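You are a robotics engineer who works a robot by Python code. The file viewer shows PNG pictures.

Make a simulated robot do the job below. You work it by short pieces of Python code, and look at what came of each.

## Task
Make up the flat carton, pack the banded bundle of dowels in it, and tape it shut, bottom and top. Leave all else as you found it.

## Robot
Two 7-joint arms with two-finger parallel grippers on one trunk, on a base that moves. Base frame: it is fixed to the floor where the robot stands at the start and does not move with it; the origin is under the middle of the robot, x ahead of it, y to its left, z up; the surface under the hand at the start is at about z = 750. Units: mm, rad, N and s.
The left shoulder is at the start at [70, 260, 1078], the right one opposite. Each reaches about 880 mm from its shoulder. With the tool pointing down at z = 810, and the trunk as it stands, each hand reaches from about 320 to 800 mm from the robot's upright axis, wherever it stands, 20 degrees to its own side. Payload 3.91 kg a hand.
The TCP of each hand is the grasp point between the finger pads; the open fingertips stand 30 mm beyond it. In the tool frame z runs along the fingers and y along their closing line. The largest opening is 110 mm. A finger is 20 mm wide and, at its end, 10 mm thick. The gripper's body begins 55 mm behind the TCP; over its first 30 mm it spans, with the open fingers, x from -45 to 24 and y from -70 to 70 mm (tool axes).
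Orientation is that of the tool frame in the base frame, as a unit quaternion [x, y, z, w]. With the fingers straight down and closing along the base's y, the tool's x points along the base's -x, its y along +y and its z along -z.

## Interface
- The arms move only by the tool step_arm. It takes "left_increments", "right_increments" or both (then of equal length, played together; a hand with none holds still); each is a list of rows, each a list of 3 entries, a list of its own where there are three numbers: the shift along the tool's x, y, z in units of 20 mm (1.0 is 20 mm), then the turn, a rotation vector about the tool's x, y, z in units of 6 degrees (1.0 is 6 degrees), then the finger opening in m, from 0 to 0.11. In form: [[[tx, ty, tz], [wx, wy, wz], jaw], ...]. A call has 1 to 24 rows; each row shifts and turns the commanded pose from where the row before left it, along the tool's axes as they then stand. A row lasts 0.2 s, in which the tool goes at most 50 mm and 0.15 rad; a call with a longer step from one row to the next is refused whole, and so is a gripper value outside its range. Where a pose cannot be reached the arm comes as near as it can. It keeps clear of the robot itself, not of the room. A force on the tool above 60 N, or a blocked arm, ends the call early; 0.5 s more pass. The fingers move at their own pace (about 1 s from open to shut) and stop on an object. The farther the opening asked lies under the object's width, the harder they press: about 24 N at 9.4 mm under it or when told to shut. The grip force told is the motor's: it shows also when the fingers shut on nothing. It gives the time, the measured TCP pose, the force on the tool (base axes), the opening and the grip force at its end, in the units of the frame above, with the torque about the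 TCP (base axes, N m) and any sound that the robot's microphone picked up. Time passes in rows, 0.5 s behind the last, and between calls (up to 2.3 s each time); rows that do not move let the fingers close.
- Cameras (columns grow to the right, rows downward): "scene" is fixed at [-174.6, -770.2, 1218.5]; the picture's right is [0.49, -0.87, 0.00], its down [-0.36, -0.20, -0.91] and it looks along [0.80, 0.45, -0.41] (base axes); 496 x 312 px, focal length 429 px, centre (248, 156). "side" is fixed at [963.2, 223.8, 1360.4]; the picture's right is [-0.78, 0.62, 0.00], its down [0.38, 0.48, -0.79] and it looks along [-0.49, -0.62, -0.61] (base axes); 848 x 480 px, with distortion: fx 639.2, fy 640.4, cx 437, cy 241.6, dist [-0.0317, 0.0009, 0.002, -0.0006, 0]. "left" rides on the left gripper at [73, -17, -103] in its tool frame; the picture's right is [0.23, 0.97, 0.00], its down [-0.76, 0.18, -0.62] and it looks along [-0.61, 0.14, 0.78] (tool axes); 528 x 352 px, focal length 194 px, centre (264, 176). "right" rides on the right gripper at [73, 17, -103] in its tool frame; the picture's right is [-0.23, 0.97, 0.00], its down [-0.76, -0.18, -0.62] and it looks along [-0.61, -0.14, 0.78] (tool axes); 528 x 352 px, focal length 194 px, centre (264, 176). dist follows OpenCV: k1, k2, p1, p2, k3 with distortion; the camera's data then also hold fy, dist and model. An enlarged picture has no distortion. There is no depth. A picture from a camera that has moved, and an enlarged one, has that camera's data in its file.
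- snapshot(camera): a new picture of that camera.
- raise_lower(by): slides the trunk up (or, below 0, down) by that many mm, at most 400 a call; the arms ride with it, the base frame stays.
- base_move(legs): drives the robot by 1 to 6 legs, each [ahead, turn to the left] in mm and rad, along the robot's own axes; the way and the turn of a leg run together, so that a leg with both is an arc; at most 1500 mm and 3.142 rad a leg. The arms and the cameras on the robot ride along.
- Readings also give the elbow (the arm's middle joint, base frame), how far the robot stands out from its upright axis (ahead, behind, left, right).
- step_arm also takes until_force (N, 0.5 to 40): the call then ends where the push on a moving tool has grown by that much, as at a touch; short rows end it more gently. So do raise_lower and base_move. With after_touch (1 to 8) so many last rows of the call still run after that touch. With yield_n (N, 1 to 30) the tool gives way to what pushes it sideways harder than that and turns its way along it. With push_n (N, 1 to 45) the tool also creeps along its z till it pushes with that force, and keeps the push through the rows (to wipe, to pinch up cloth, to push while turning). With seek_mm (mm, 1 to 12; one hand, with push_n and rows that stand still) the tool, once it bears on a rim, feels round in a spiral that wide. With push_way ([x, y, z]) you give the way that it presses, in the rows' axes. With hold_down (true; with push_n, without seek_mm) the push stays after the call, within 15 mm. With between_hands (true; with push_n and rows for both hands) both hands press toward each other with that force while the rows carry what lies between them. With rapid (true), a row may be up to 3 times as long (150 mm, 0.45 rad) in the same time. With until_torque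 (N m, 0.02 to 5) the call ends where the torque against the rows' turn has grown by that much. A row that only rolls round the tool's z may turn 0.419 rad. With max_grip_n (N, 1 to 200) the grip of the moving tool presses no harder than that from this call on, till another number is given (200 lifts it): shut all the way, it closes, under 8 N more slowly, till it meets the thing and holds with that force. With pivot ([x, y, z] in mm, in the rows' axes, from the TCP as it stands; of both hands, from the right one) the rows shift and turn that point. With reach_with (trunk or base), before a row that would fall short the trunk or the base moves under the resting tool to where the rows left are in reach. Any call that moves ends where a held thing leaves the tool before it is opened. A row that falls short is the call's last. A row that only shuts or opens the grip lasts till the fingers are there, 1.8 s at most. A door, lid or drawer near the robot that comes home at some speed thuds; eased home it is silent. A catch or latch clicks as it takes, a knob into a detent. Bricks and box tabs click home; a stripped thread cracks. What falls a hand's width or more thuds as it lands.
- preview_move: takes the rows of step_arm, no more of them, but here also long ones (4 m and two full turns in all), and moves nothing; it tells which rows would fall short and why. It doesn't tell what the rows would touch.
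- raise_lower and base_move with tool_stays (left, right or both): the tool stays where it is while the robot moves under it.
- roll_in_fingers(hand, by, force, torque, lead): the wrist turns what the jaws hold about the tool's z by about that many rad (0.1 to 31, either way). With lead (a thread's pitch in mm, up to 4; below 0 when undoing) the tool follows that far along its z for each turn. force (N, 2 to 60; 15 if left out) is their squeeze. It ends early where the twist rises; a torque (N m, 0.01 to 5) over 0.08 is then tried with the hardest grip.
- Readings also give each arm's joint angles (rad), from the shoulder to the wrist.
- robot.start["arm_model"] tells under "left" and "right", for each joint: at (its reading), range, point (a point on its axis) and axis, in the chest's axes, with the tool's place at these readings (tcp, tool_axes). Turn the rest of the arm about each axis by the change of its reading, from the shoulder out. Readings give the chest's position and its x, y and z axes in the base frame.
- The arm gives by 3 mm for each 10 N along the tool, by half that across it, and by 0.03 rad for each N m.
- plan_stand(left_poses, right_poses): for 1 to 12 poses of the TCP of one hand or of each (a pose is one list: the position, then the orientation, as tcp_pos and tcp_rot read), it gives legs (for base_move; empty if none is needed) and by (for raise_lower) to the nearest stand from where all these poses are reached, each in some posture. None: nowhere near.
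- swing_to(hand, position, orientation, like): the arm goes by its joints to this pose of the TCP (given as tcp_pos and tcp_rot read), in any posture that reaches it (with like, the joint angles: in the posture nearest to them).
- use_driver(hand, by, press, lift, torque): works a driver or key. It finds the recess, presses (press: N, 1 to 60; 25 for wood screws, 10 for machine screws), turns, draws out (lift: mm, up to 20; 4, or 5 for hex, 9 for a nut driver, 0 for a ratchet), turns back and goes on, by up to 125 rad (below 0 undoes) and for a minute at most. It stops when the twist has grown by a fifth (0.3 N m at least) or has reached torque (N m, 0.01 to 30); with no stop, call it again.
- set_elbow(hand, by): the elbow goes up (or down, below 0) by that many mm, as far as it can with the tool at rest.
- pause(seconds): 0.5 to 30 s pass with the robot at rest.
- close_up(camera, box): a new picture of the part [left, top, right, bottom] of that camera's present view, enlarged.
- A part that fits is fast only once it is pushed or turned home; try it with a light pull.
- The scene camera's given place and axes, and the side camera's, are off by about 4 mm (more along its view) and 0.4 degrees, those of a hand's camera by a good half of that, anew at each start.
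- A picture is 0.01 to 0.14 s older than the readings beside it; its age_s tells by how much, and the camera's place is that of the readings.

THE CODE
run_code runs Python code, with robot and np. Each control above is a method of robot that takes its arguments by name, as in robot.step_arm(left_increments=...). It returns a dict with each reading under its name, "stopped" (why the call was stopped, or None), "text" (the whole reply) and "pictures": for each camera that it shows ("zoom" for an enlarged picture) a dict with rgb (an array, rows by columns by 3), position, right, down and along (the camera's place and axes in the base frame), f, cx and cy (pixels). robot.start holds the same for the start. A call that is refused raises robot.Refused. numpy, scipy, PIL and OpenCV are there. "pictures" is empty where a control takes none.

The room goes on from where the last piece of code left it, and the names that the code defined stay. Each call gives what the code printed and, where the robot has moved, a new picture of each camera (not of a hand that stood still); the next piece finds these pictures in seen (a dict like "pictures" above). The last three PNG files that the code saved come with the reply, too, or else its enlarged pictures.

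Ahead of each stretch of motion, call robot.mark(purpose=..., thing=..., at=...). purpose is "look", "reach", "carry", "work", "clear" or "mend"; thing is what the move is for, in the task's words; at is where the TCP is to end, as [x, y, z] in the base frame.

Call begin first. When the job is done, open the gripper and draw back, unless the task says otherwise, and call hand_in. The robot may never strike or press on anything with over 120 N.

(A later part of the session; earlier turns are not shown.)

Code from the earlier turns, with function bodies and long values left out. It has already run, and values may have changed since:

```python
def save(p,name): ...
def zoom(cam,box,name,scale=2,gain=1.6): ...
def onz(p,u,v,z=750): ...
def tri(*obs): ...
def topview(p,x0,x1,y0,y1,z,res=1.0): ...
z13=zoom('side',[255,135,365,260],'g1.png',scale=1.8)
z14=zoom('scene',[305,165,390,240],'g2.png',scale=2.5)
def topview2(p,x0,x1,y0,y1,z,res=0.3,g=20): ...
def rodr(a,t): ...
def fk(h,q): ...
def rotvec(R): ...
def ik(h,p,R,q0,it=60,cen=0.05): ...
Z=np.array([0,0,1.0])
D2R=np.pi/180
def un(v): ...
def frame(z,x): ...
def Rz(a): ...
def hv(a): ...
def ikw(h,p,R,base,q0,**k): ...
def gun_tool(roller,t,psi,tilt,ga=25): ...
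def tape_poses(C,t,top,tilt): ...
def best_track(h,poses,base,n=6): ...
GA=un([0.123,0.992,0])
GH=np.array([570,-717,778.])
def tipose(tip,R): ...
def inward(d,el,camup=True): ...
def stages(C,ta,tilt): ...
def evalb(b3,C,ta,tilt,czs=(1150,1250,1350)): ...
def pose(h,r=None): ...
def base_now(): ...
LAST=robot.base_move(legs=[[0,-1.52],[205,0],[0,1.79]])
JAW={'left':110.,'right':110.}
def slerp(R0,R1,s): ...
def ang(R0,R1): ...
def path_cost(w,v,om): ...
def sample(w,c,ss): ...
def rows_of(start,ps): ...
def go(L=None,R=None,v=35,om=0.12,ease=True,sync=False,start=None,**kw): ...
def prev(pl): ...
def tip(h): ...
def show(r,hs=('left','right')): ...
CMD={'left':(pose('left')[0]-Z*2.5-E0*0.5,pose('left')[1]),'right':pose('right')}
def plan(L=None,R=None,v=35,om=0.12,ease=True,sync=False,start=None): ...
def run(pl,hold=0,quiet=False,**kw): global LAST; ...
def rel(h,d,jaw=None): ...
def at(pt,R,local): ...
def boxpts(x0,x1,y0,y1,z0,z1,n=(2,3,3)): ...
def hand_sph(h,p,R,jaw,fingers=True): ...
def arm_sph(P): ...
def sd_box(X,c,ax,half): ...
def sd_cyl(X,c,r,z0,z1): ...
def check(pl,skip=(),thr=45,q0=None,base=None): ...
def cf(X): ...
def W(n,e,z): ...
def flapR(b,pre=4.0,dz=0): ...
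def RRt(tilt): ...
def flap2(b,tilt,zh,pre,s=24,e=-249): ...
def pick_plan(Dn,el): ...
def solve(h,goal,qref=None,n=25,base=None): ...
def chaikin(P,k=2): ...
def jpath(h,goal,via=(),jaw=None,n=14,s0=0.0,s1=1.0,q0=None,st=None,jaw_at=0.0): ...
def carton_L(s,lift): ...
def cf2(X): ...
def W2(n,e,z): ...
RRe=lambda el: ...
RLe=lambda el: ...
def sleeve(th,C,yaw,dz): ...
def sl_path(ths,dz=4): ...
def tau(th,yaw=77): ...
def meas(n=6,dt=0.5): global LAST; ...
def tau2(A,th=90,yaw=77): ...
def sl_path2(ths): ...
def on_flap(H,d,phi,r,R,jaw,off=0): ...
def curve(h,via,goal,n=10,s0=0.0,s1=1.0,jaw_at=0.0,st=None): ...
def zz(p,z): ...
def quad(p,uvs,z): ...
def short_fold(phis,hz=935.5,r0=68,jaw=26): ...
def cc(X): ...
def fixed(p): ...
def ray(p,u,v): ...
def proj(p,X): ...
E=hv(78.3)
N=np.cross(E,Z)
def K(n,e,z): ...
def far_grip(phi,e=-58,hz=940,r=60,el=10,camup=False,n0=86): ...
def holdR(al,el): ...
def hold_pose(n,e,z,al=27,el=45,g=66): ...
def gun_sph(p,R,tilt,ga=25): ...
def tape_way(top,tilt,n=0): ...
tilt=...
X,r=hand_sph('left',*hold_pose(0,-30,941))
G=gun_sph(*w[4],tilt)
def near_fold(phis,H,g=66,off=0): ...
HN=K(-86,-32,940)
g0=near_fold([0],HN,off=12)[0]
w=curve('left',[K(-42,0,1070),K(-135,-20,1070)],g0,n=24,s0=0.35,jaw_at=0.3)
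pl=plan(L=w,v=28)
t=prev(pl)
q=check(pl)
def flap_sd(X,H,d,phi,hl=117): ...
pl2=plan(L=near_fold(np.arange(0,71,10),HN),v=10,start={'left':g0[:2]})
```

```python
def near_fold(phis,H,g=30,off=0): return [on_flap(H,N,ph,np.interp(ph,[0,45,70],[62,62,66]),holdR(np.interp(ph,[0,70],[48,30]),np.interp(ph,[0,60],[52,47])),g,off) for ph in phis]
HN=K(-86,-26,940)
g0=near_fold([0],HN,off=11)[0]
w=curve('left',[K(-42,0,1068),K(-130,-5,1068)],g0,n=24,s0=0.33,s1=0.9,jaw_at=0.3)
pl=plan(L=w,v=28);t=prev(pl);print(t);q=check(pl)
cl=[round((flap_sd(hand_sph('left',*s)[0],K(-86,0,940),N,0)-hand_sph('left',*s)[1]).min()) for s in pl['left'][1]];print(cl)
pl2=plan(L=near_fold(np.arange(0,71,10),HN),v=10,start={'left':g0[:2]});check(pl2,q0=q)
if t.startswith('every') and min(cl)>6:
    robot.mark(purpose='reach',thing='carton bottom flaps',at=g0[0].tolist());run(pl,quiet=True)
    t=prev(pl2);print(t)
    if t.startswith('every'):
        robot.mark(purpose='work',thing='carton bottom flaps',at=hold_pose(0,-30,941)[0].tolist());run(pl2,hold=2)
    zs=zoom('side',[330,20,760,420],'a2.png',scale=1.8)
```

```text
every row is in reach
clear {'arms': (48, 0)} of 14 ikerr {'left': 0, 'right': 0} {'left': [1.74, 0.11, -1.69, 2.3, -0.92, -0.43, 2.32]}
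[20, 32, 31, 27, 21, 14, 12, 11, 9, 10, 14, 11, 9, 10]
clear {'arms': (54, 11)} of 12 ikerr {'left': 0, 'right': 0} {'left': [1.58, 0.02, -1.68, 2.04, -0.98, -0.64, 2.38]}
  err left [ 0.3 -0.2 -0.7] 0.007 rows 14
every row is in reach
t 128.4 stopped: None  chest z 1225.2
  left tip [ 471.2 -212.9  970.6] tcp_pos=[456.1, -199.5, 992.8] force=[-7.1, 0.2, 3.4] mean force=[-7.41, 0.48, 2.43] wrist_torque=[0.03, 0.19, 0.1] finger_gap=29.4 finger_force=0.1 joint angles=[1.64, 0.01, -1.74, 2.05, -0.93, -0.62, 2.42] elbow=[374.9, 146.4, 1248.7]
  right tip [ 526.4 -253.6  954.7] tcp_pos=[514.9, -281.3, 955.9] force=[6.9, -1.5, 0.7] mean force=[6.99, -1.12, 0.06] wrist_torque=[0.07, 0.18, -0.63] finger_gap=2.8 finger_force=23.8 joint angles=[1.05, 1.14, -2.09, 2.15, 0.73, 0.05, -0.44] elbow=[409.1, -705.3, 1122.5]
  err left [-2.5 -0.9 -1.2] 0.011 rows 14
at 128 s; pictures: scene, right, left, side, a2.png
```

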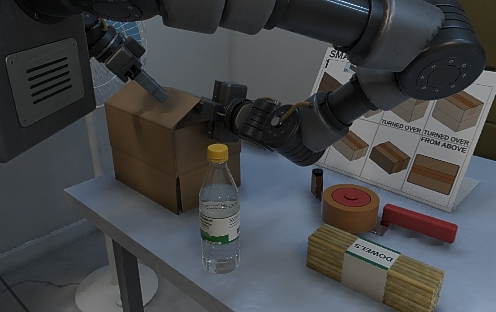

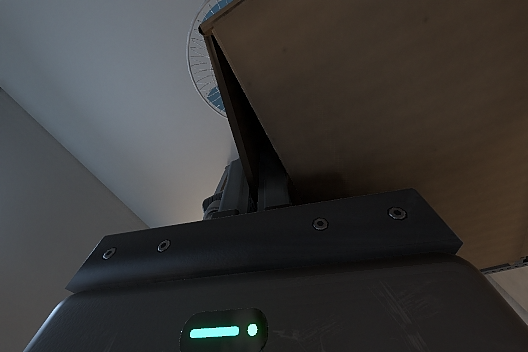

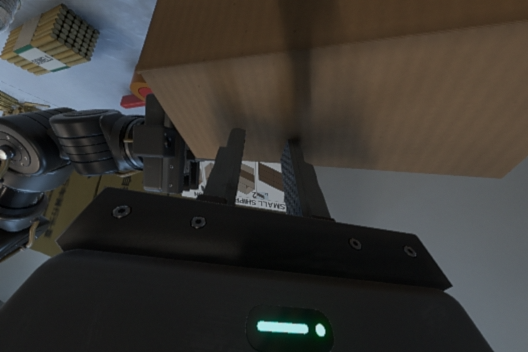

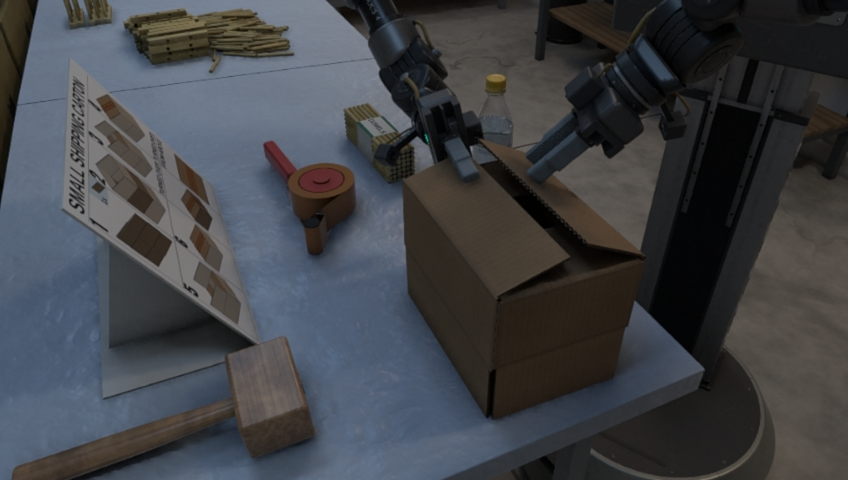

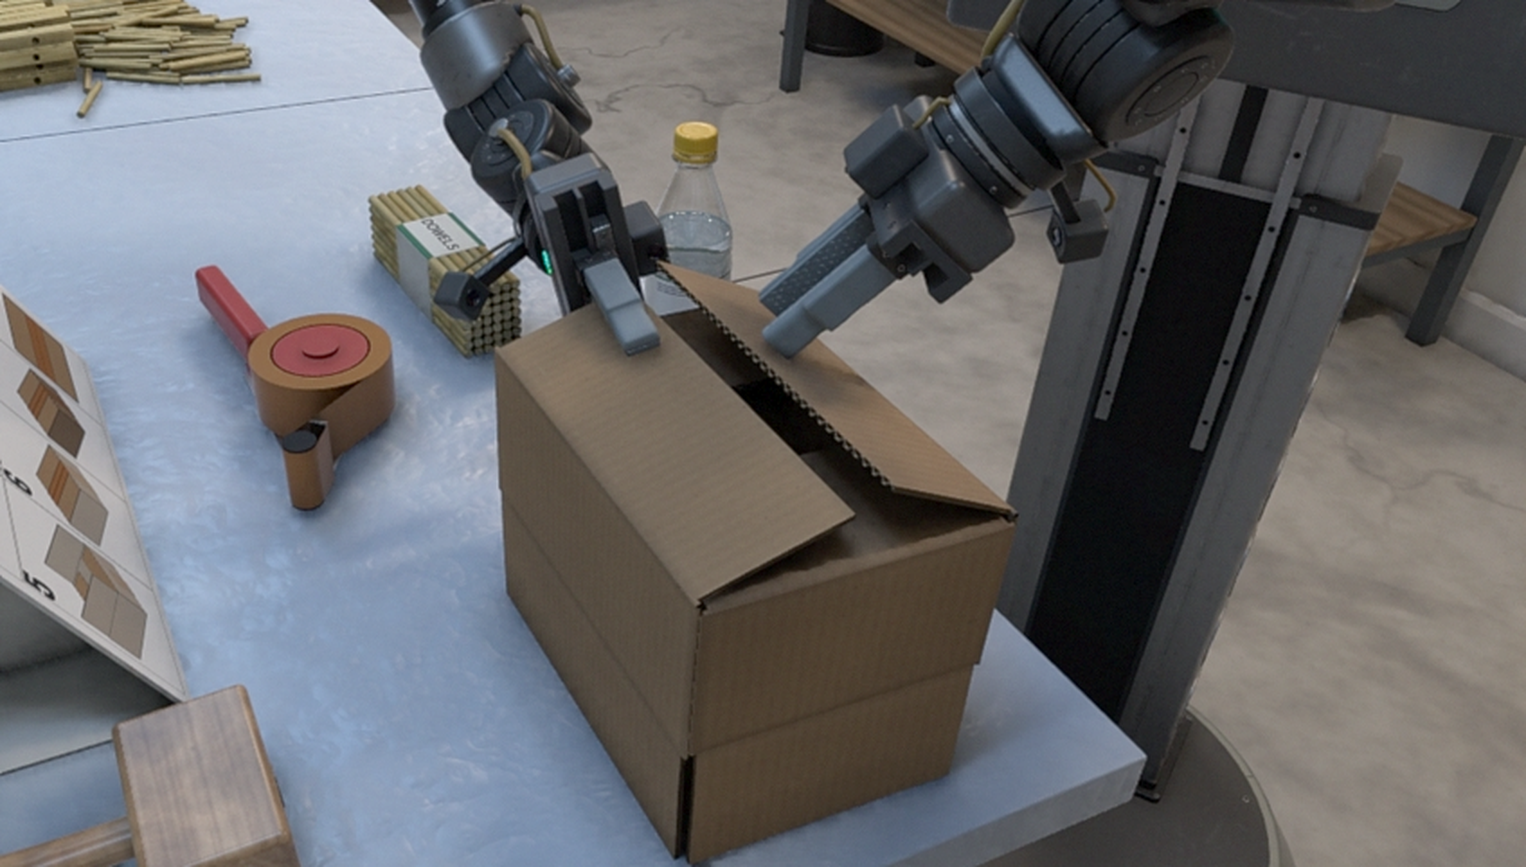

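```python
def fit3(p,fl,nl,fr,z,off=1.5):
    a,b,c=[onz(p,*uv,z) for uv in (fl,nl,fr)];e=un(a-c);n=un(a-b)
    ctr=zz((b+c)/2,0);yaw=np.arctan2(e[1],e[0])/D2R
    print('centre',ctr,'rel',cc(ctr),'yaw',round(yaw,1),'theta',round(90+np.arcsin(e@n)/D2R,1),'L',round(np.linalg.norm(a-c),1),'W',round(np.linalg.norm(a-b),1));return ctr,yaw
ctr,yaw=fit3(zs,(697,602),(1018,513),(496,350),941)
p,R=pose('left');print('far finger corner',cc(p+R@[10,19,30]))
print('flap tips',cc(onz(zs,854,517,961)),cc(tri((zs,891,485),(seen['left'],503,177))[0]))
```

```text
centre [ 521.7 -189.     0. ] rel [14.6  6.4  0. ] yaw 76.6 theta 86.5 L 234.3 W 173.0
far finger corner [-26.8  -7.1 963.9]
flap tips [ 21.9 116.9 961. ] [  6.1 124.2 977.3]
at 128 s; pictures: none, as the robot has not moved
```

```python
zl=zoom('left',[100,0,528,230],'l2.png',scale=2.5)
za=zoom('scene',[85,60,255,225],'a1.png',scale=3)
print([cc(onz(zs,*uv,941)) for uv in [(697,602),(1018,513),(496,350)]])
print('feet',[cc(onz(zs,*uv,750.3)) for uv in [(679,857),(507,596)]],[cc(onz(zs,*uv,755)) for uv in [(690,862),(948,772)]])
```

```text
[array([104.1, 115.7, 941. ]), array([-68.1, 131.3, 941. ]), array([  97.3, -118.4,  941. ])]
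feet [array([100.2, 111.5, 750.3]), array([  96. , -118.9,  750.3])] [array([ 98.6, 119.9, 755. ]), array([-63.6, 132.8, 755. ])]
at 128 s; pictures: l2.png, a1.png
```

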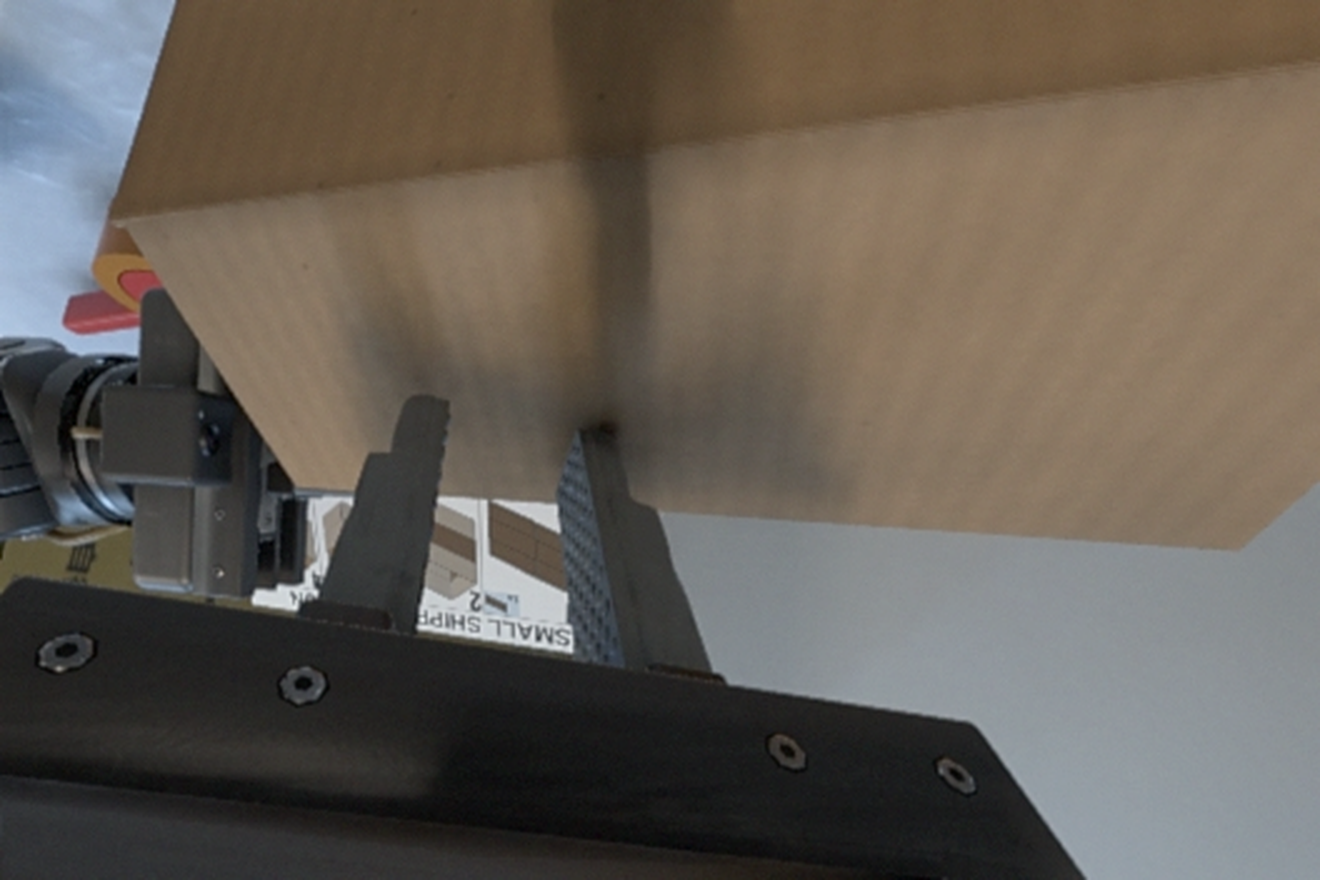

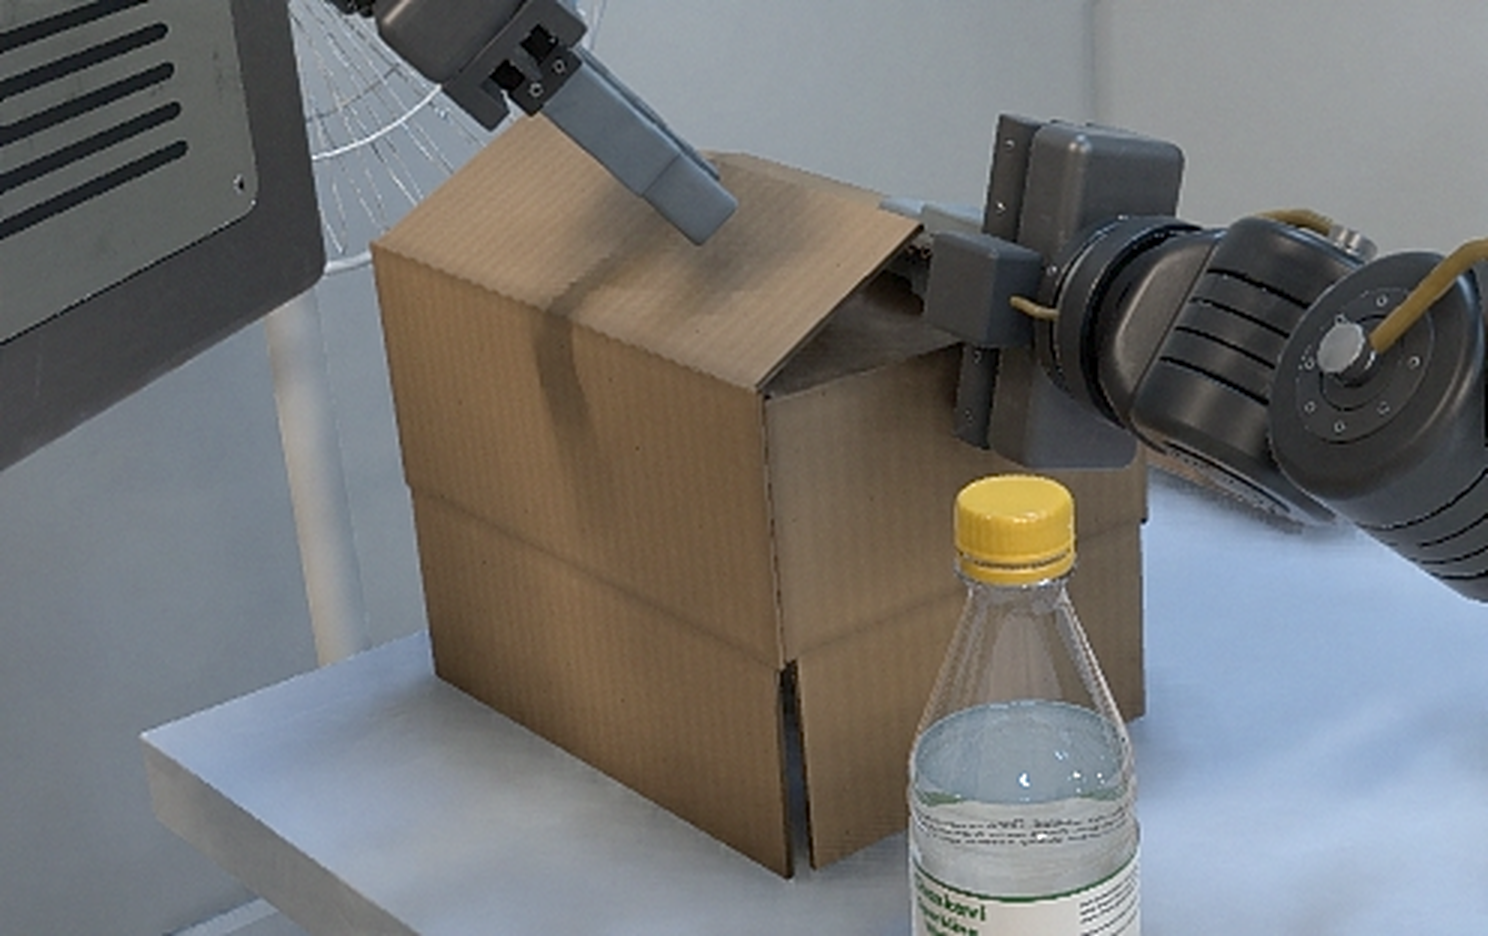

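```python
for k,o in {'NL':[(zs,1018,513),(za,371,245)],'NR':[(za,760,392),(zl,112,221)],'tipR':[(zs,660,262),(za,921,224),(zl,297,486)],'tipL':[(zs,891,485),(zl,1243,548)]}.items():
    X,e=tri(*o);print(k,cc(X),e)
print('near feet',cc(onz(za,436,675,750.3)),cc(onz(za,790,877,750.3)))
p,R=pose('right');print('right finger',cc(p+R@[-10,-11,30]),proj(zs,[p+R@[-10,-11,30],p+R@[10,-11,30]]))
```

```text
NL [-73.4 127.6 936.6] [0.7, 0.7]
NR [ -81.6 -113.4  937.2] [0.5, 0.5]
tipR [  -5.1 -111.6  976.9] [0.9, 0.1, 1.0]
tipL [  6.3 124.3 977.5] [2.8, 2.8]
near feet [-74.2 124.8 750.3] [ -80.9 -108.8  750.3]
right finger [ 25.5 -54.1 967.8] [[663.  332.8]
 [628.7 345.4]]
at 128 s; pictures: none, as the robot has not moved
```

```python
def farfinger(n,e,z,al,g,el=45): return (*at(K(n,e,z),holdR(al,el),[10,g/2+4,30]),g)
print(cc(CMD['left'][0]+CMD['left'][1]@[10,19,30]))
pl=plan(L=[farfinger(-24,-10,955,30,30,46),farfinger(-23,-16,941,31,30),farfinger(-20,-16,952,32,30),farfinger(-2,-17,962,32,30)],v=7);t=prev(pl);print(t);check(pl)
if t.startswith('every'):
    run(pl,hold=2)
    zs=zoom('side',[330,20,760,420],'a2.png',scale=1.8)
```

```text
[-24.3  -5.9 965.3]
every row is in reach
clear {'arms': (32, 9)} of 10 ikerr {'left': 0, 'right': 0} {'left': [1.49, 0.03, -1.61, 1.96, -0.95, -0.64, 2.2]}
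t 130.9 stopped: None  chest z 1226.0
  left tip [ 492.7 -227.5  968.8] tcp_pos=[477.4, -213.1, 990.2] force=[-3.1, 0.9, 1.6] mean force=[-3.17, 0.48, 2.0] wrist_torque=[0.01, 0.02, 0.01] finger_gap=30.1 finger_force=0.1 joint angles=[1.59, 0.01, -1.74, 1.97, -0.84, -0.62, 2.26] elbow=[372.2, 150.1, 1229.5]
  right tip [ 524.3 -252.8  955.4] tcp_pos=[513.1, -280.6, 956.6] force=[3.0, -0.8, 0.1] mean force=[3.05, -0.76, -0.01] wrist_torque=[0.08, 0.21, -0.34] finger_gap=2.8 finger_force=23.5 joint angles=[1.05, 1.14, -2.09, 2.15, 0.73, 0.06, -0.43] elbow=[410.6, -704.6, 1122.6]
  err left [ 0.1 -0.6 -0.1] 0.01 rows 12
at 131 s; pictures: scene, left, side, a2.png
```

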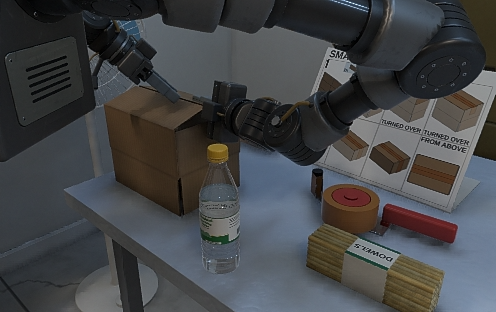

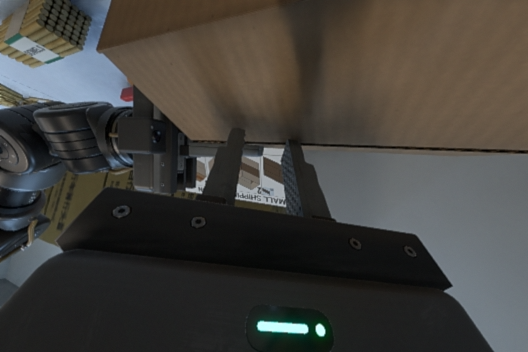

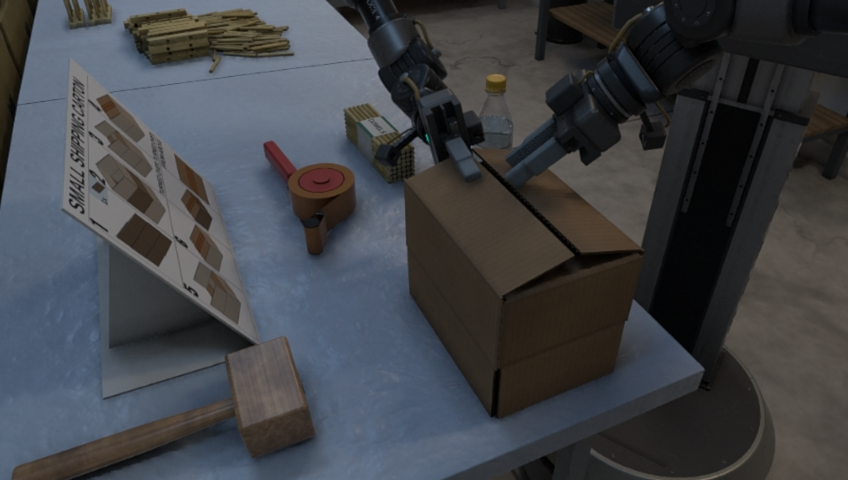

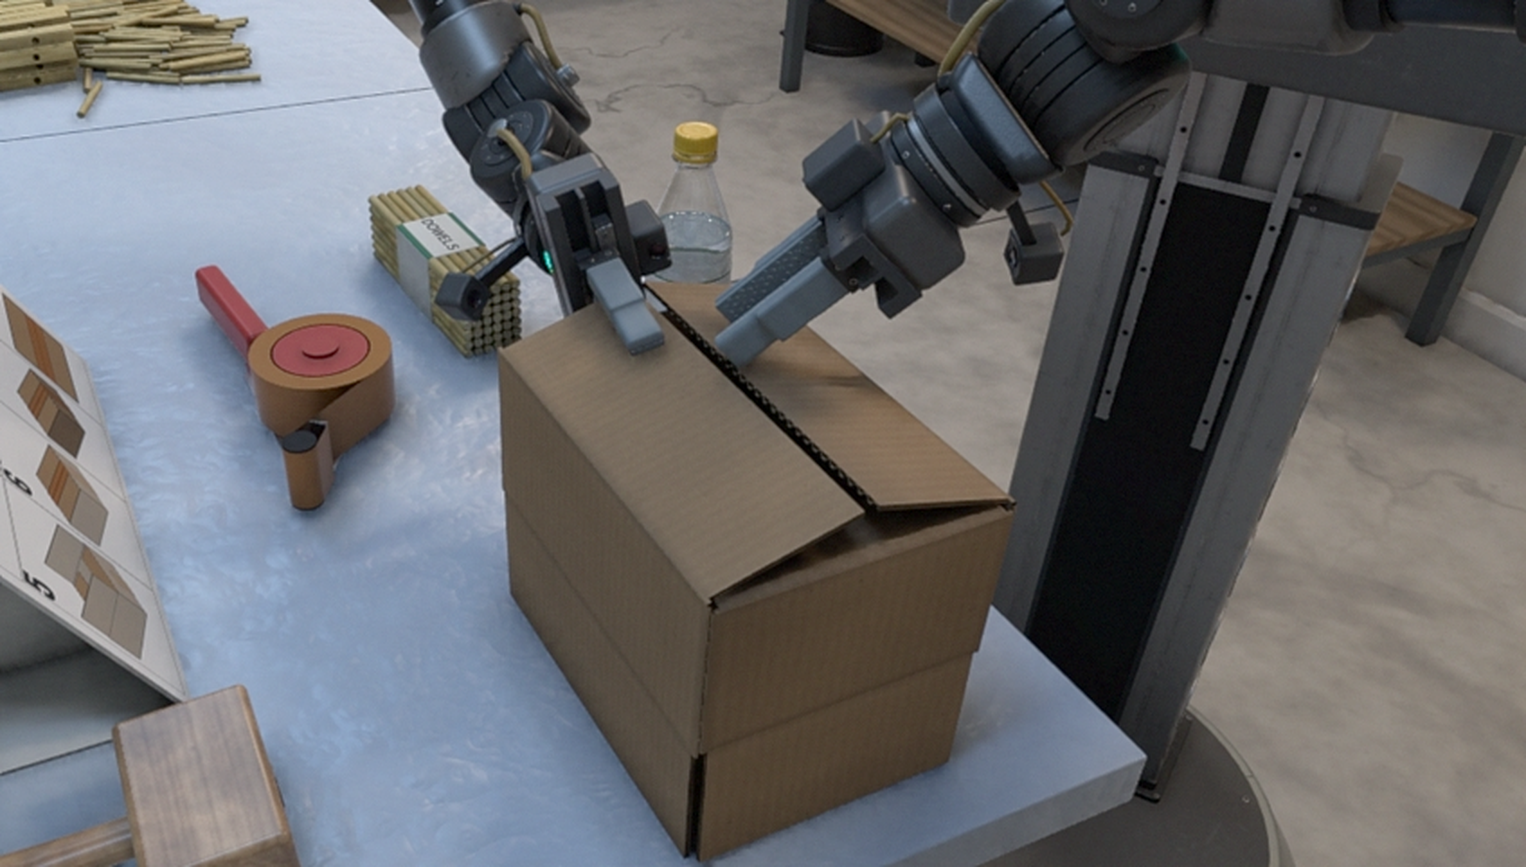

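```python
fit3(zs,(710,599),(1015,502),(499,350),938)
pl=plan(L=[farfinger(6,-16,962.5,33,48),farfinger(22,-17,962.5,34,48),farfinger(22,-17,958,34,48)],v=7);t=prev(pl);print(t);check(pl)
if t.startswith('every'):
    run(pl,hold=2)
    zs=zoom('side',[390,110,670,330],'a2.png',scale=1.8)
```

```text
centre [ 514.8 -194.5    0. ] rel [ 9.  -0.4  0. ] yaw 77.8 theta 88.1 L 236.0 W 171.9
every row is in reach
clear {'arms': (17, 5)} of 6 ikerr {'left': 0, 'right': 0} {'left': [1.5, 0.01, -1.64, 1.88, -0.86, -0.58, 2.1]}
t 132.6 stopped: None  chest z 1226.0
  left tip [ 508.8 -237.2  964.9] tcp_pos=[493.9, -222.1, 986.1] force=[-2.3, 1.7, 5.7] mean force=[-2.33, 0.97, 5.17] wrist_torque=[0.02, 0.01, -0.09] finger_gap=48.4 finger_force=1.3 joint angles=[1.56, 0.0, -1.73, 1.89, -0.78, -0.56, 2.14] elbow=[374.3, 148.9, 1218.9]
  right tip [ 522.6 -253.8  953.7] tcp_pos=[511.5, -281.6, 954.9] force=[2.5, -0.8, -0.4] mean force=[3.23, -0.12, -0.22] wrist_torque=[0.07, 0.14, -0.17] finger_gap=2.8 finger_force=23.9 joint angles=[1.05, 1.14, -2.1, 2.15, 0.73, 0.07, -0.43] elbow=[407.9, -705.0, 1125.7]
  err left [-0.3  0.8 -0.2] 0.005 rows 8
at 133 s; pictures: scene, left, side, a2.png
```

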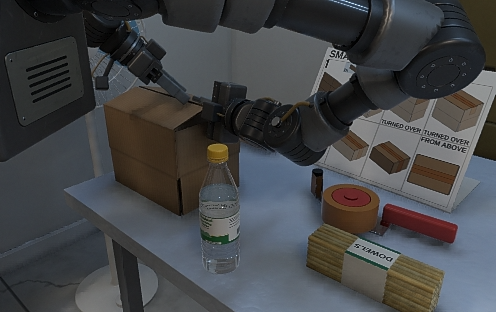

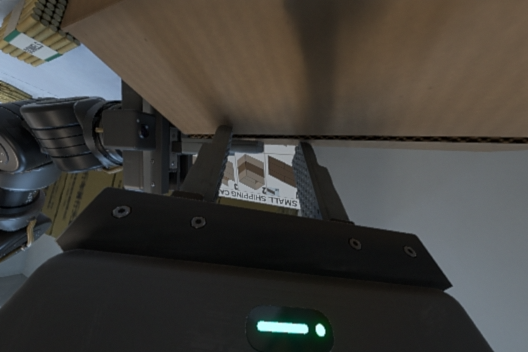

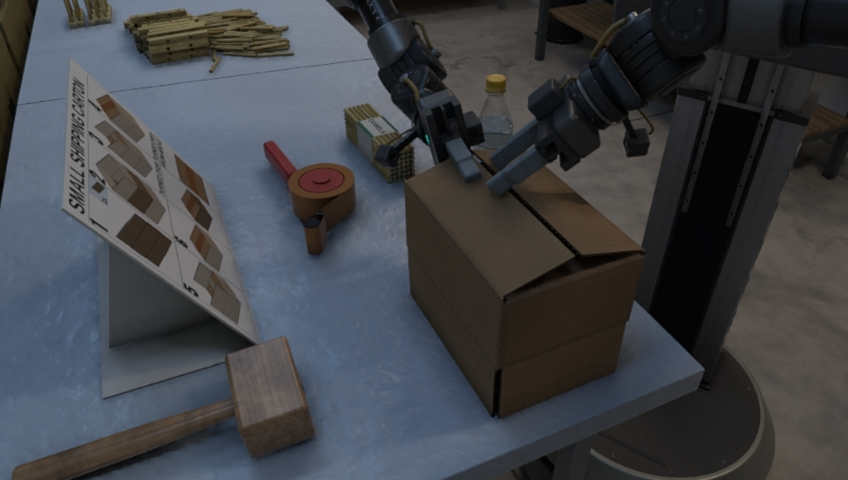

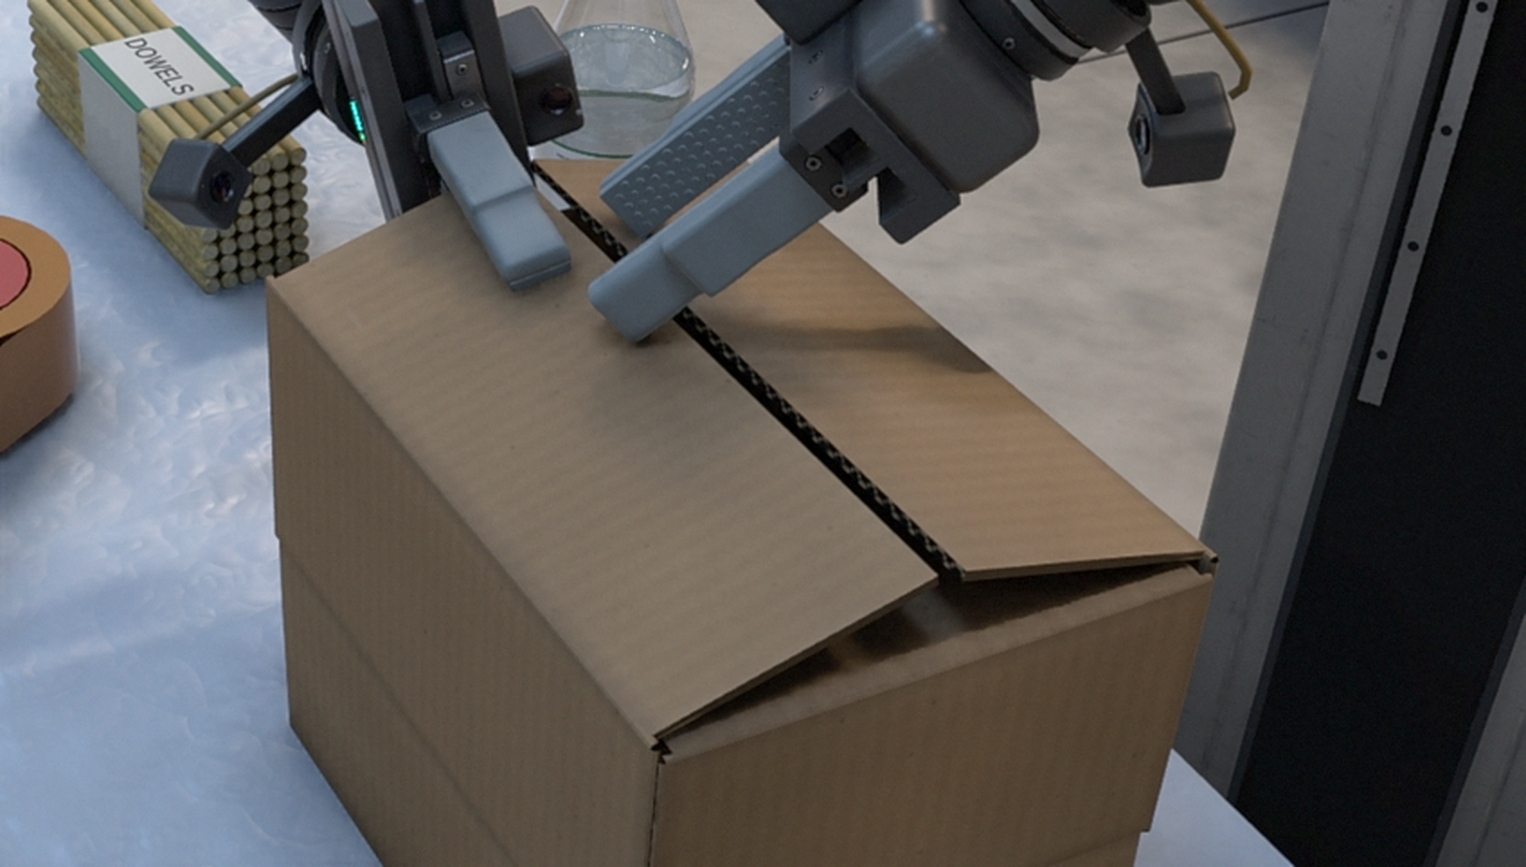

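```python
robot.mark(purpose='clear',thing='carton bottom flaps',at=(CMD['right'][0]-E*80).tolist())
go(R=[rel('right',Z*2.5,13)],hold=1,quiet=True)
go(R=[rel('right',-E*82)],v=22,quiet=True)
TILT=35;GH=np.array([566.5,-720,778.]);RGun=inward(GA,TILT)
pre=(GH+22*GA-RGun[:,2]*25+Z*45,RGun,56)
pl=plan(L=[farfinger(21,-17,938.5,34,48)],R=curve('right',[CMD['right'][0]-E*120+N*30],pre),v=32,om=0.11);t=prev(pl);print(t);check(pl)
if t.startswith('every'):
    robot.mark(purpose='reach',thing='tape gun',at=(GH+22*GA).tolist());run(pl,hold=1)
    zs=zoom('side',[390,110,670,420],'a2.png',scale=1.8)
    zr=zoom('right',[150,0,380,220],'r2.png',scale=2.5)
```

```text
err right [0.3 1.4 1.4] 0.001 rows 2
  err right [1.4 0.3 1.5] 0.003 rows 5
every row is in reach
clear {'arms': (79, 0), 'r.hand-gun': (24, 19)} of 20 ikerr {'left': 0, 'right': 0} {'left': [1.36, 0.03, -1.55, 1.85, -0.93, -0.65, 1.98], 'right': [0.9, 1.37, -1.87, 0.89, 0.0, 1.33, -2.37]}
t 139.6 stopped: None  chest z 1226.6
  left tip [ 509.8 -238.   947.7] tcp_pos=[494.7, -222.8, 968.7] force=[1.5, -0.8, 7.2] wrist_torque=[-0.1, -0.15, 0.0] finger_gap=48.0 finger_force=0.0 joint angles=[1.52, 0.01, -1.75, 1.87, -0.74, -0.6, 2.09] elbow=[375.3, 149.9, 1198.5]
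  right tip [ 573.3 -691.1  822.8] tcp_pos=[570.3, -715.5, 840.0] force=[-0.3, 1.0, -0.5] wrist_torque=[-0.01, 0.02, -0.01] finger_gap=56.2 finger_force=0.1 joint angles=[0.92, 1.36, -1.96, 0.88, 0.23, 1.32, -2.19] elbow=[348.9, -755.8, 1154.5]
  err left [ 1.4 -0.1  1.9] 0.013 rows 21
  err right [3.6 3.  2.7] 0.008 rows 21
at 140 s; pictures: scene, right, left, side, a2.png, r2.png
```

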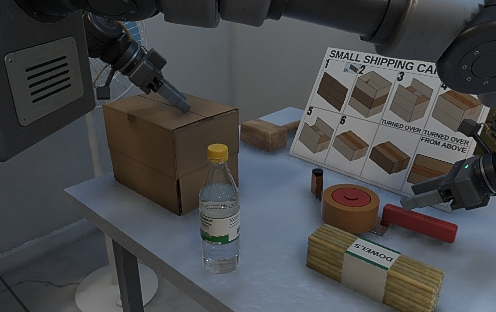

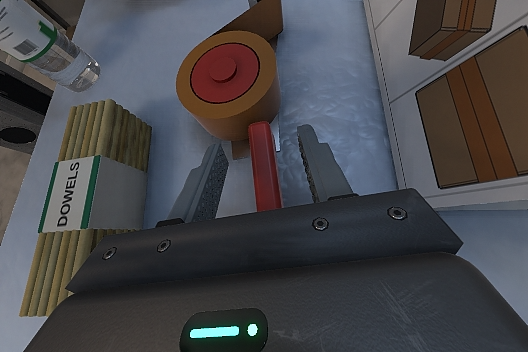

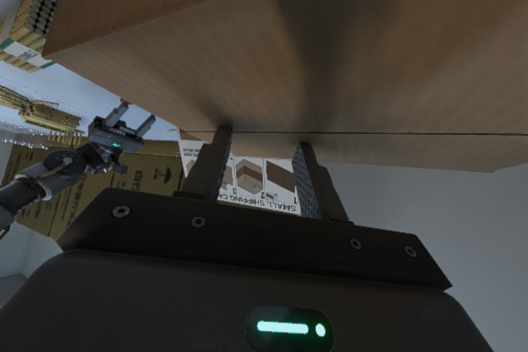

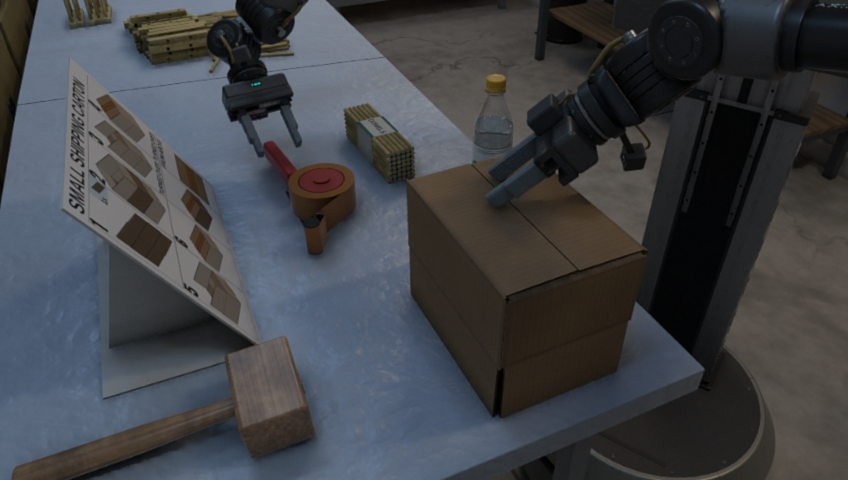

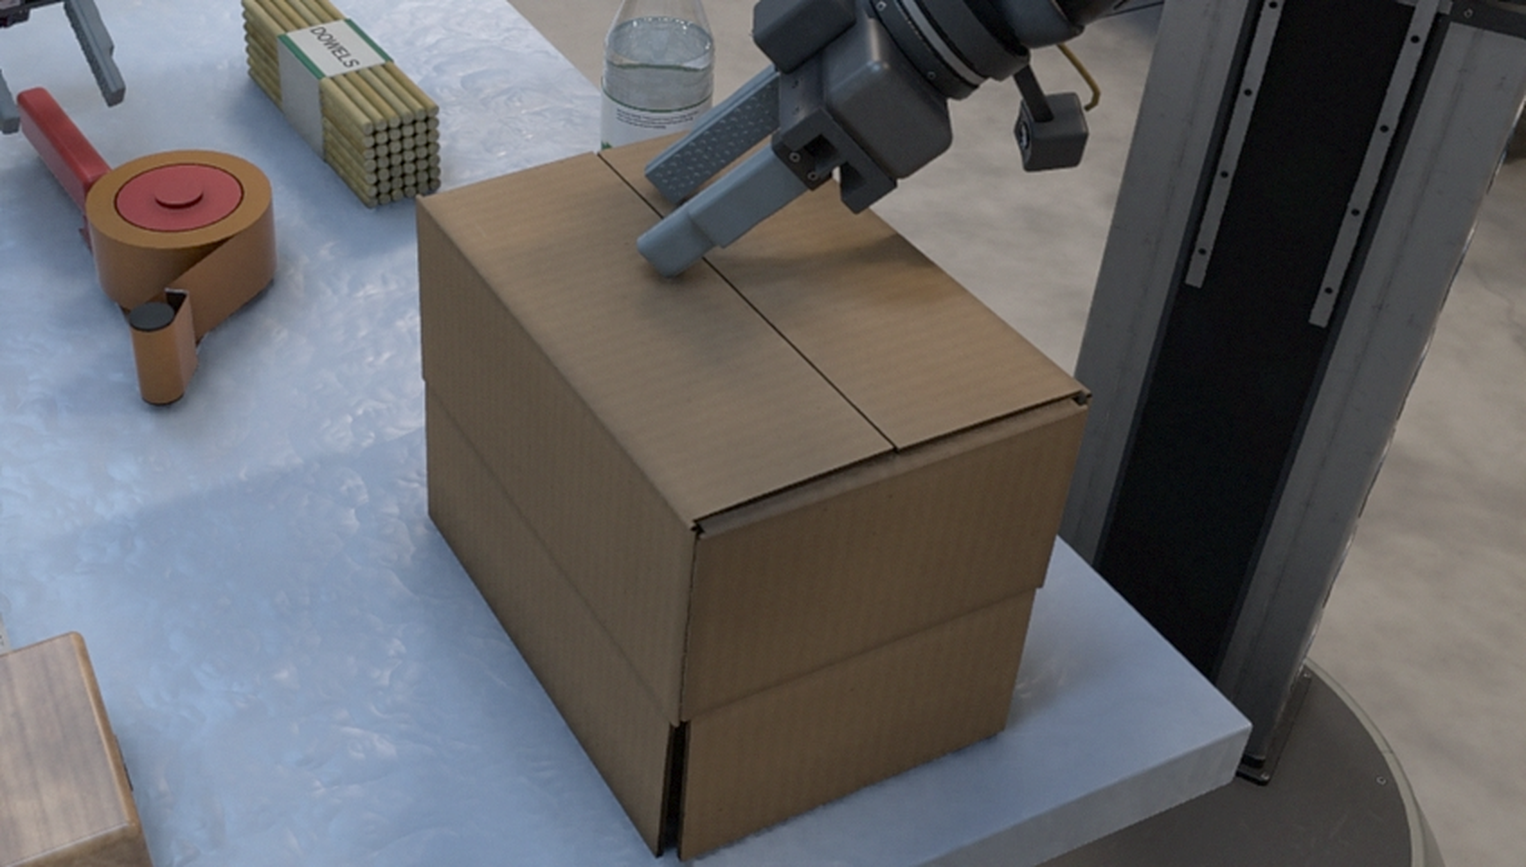

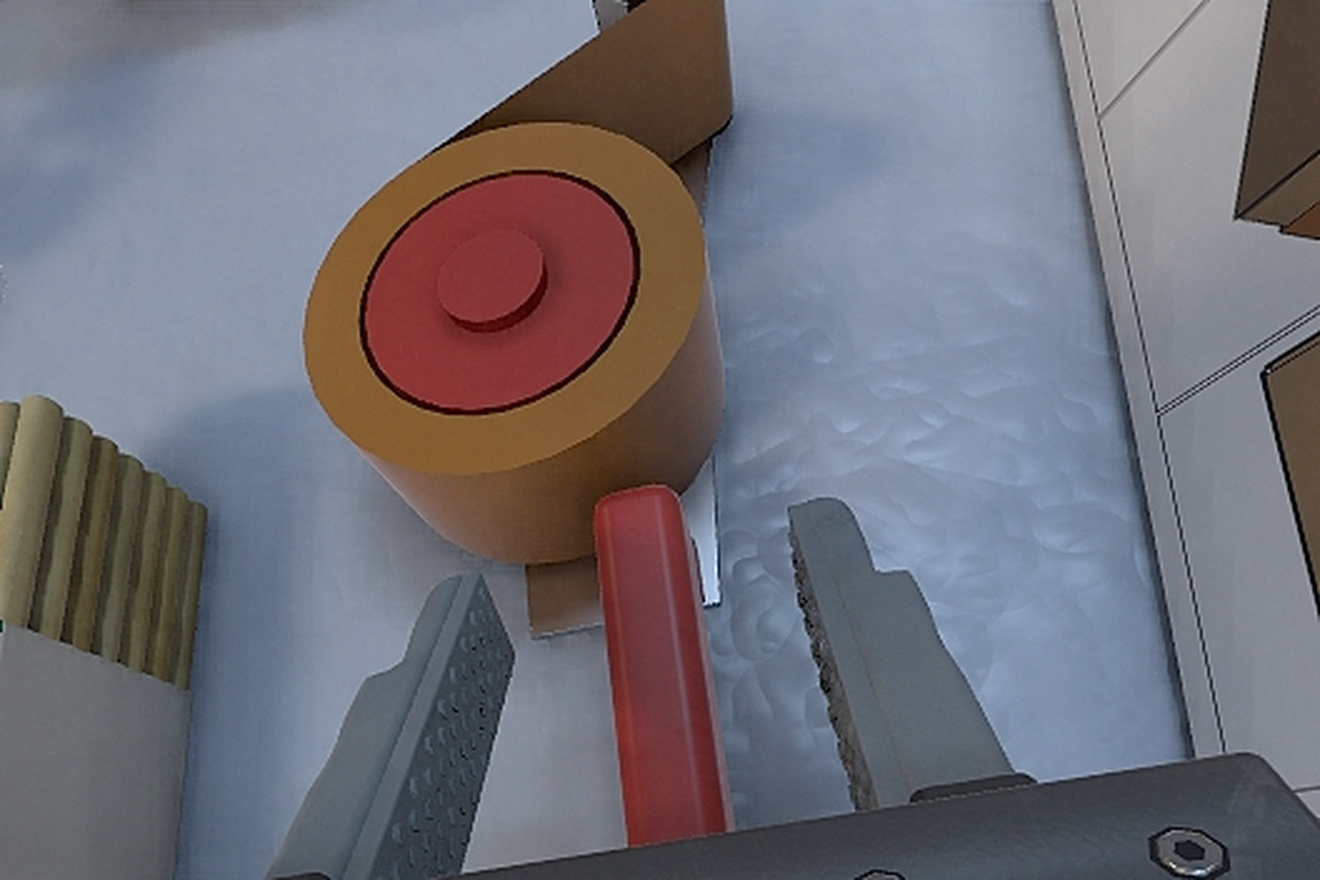

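```python
CMD['right']=pose('right')
GB=np.cross(GA,Z)
def gc(X): X=np.array(X)-GH; return np.array([X@GA,X@GB,X[2]+778])
for nm,u,v,z in [('hub',491,275,806.7),('hfront',635,489,793),('hmid',661,838,794),('plateL',532,635,753),('plateR',720,603,753),('post',703,605,753)]: print(nm,gc(onz(zr,u,v,z)))
p,R=pose('right');print('fingers',gc(onz(zr,481,574,(p+R@[10,-28,30])[2])),gc(p+R@[10,-28,30]),gc(onz(zr,788,507,(p+R@[10,28,30])[2])),gc(p+R@[10,28,30]))
print('hub tri',gc(tri((zr,491,275),(z13,841,302),(z14,659,314))[0]),'roller',gc(tri((z13,773,607),(z14,309,60))[0]))
ctr,yaw=fit3(zs,(693,524),(1091,394),(416,196),939.5)
print('seam',cc(onz(zs,896,448,940.5)),cc(onz(zs,598,152,940.5)),'wall top',cc(onz(zs,700,541,935)),cc(onz(zs,1086,408,935)))
PL=seen['left'];print('left cam seam',cc(onz(PL,186,131,940.5)),cc(onz(PL,527,135,940.5)),'corner',cc(onz(PL,45,55,940)))
```

```text
hub [127.8 -31.6 806.7]
hfront [ 66.5  -3.9 793. ]
hmid [-18.3  -7.9 794. ]
plateL [ 51.4 -45.4 753. ]
plateR [ 50.3  10.5 753. ]
post [ 50.6   5.7 753. ]
fingers [ 31.  -29.9 830.8] [ 35.1 -24.9 830.8] [ 31.7  28.3 831.2] [ 35.4  31.1 831.2]
hub tri [125.7 -28.6 807.2] roller [231.   34.1 804.9]
centre [ 513.7 -191.6    0. ] rel [7.3 2.3 0. ] yaw 77.6 theta 88.7 L 237.8 W 173.3
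seam [  8.4 117.6 940.5] [   2.9 -114.9  940.5] wall top [ 94.9 122.7 935. ] [-75.  125.9 935. ]
left cam seam [  -0.  -116.6  940.5] [  5.1  89.8 940.5] corner [ -89.4 -110.6  940. ]
at 140 s; pictures: none, as the robot has not moved
```

```python
GP=(GH+21*GA+Z*2.5,RGun)
pl=plan(R=[(GP[0]-GA*6+Z*12,RGun,44),(*GP,44)],v=16);t=prev(pl);print(t);check(pl,skip=('gun',))
if t.startswith('every'):
    run(pl)
    go(R=[(*GP,0)],hold=2)
    GRASP=pose('right');zg0=zoom('right',[120,0,400,220],'r1.png',scale=2.5)
    if 15<LAST['right_finger_gap']<28:
        robot.mark(purpose='carry',thing='tape gun',at=tape_way(941,TILT)[0][0].tolist())
        go(R=[rel('right',Z*70)],v=20,hold=2)
        zg1=zoom('right',[120,0,400,220],'r2.png',scale=2.5)
```

```text
every row is in reach
clear {'arms': (288, 5), 'r.hand-table': (27, 5)} of 6 ikerr {'left': 0, 'right': 0} {'right': [0.64, 1.21, -1.74, 0.71, 0.34, 1.33, -2.14]}
t 141.1 stopped: None  chest z 1226.6
  left tip [ 508.9 -238.4  947.2] tcp_pos=[493.8, -223.2, 968.2] force=[2.2, 0.0, 6.7] wrist_torque=[-0.13, -0.08, 0.02] finger_gap=48.1 finger_force=0.1 joint angles=[1.52, 0.0, -1.75, 1.87, -0.74, -0.6, 2.09] elbow=[375.3, 149.9, 1198.5]
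  right tip [ 569.6 -682.2  767.8] tcp_pos=[566.6, -706.0, 785.8] force=[-2.6, -2.6, 19.0] wrist_torque=[-1.4, 0.17, 0.04] finger_gap=44.2 finger_force=0.1 joint angles=[0.7, 1.24, -1.79, 0.75, 0.25, 1.3, -2.21] elbow=[356.0, -740.5, 1106.6]
  err right [-2.5 -6.8  5.3] 0.034 rows 6
t 142.2 stopped: None  chest z 1226.3
  left tip [ 508.9 -238.4  947.1] tcp_pos=[493.8, -223.1, 968.1] force=[0.5, 0.1, 7.5] mean force=[0.91, -0.95, 6.77] wrist_torque=[-0.07, -0.07, 0.04] finger_gap=48.1 finger_force=0.1 joint angles=[1.52, 0.0, -1.75, 1.87, -0.74, -0.6, 2.09] elbow=[375.3, 149.9, 1198.5]
  right tip [ 569.8 -680.6  766.5] tcp_pos=[566.7, -704.2, 784.7] force=[0.3, -2.2, 18.6] mean force=[-1.07, -1.7, 19.14] wrist_torque=[-1.03, 0.26, 0.08] finger_gap=21.9 finger_force=24.6 joint angles=[0.72, 1.25, -1.82, 0.77, 0.25, 1.28, -2.2] elbow=[356.0, -739.2, 1108.3]
  err right [-2.4 -5.   4.2] 0.042 rows 3
t 144.0 stopped: None  chest z 1227.8
  left tip [ 509.  -237.6  946.7] tcp_pos=[493.9, -222.5, 967.8] force=[0.5, -0.3, 6.6] mean force=[0.22, 0.79, 6.3] wrist_torque=[-0.02, -0.06, 0.01] finger_gap=48.4 finger_force=0.0 joint angles=[1.52, 0.01, -1.75, 1.87, -0.74, -0.6, 2.09] elbow=[376.2, 152.7, 1200.3]
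  right tip [ 571.  -677.9  830. ] tcp_pos=[567.9, -702.2, 847.3] force=[0.3, -0.1, -4.0] mean force=[-0.35, -0.04, -4.06] wrist_torque=[-0.42, -0.05, -0.03] finger_gap=21.9 finger_force=23.5 joint angles=[1.13, 1.4, -2.15, 1.01, 0.19, 1.25, -2.21] elbow=[345.6, -763.8, 1170.5]
  err right [-1.2 -3.  -3.2] 0.008 rows 7
at 144 s; pictures: scene, right, side, r1.png, r2.png
```

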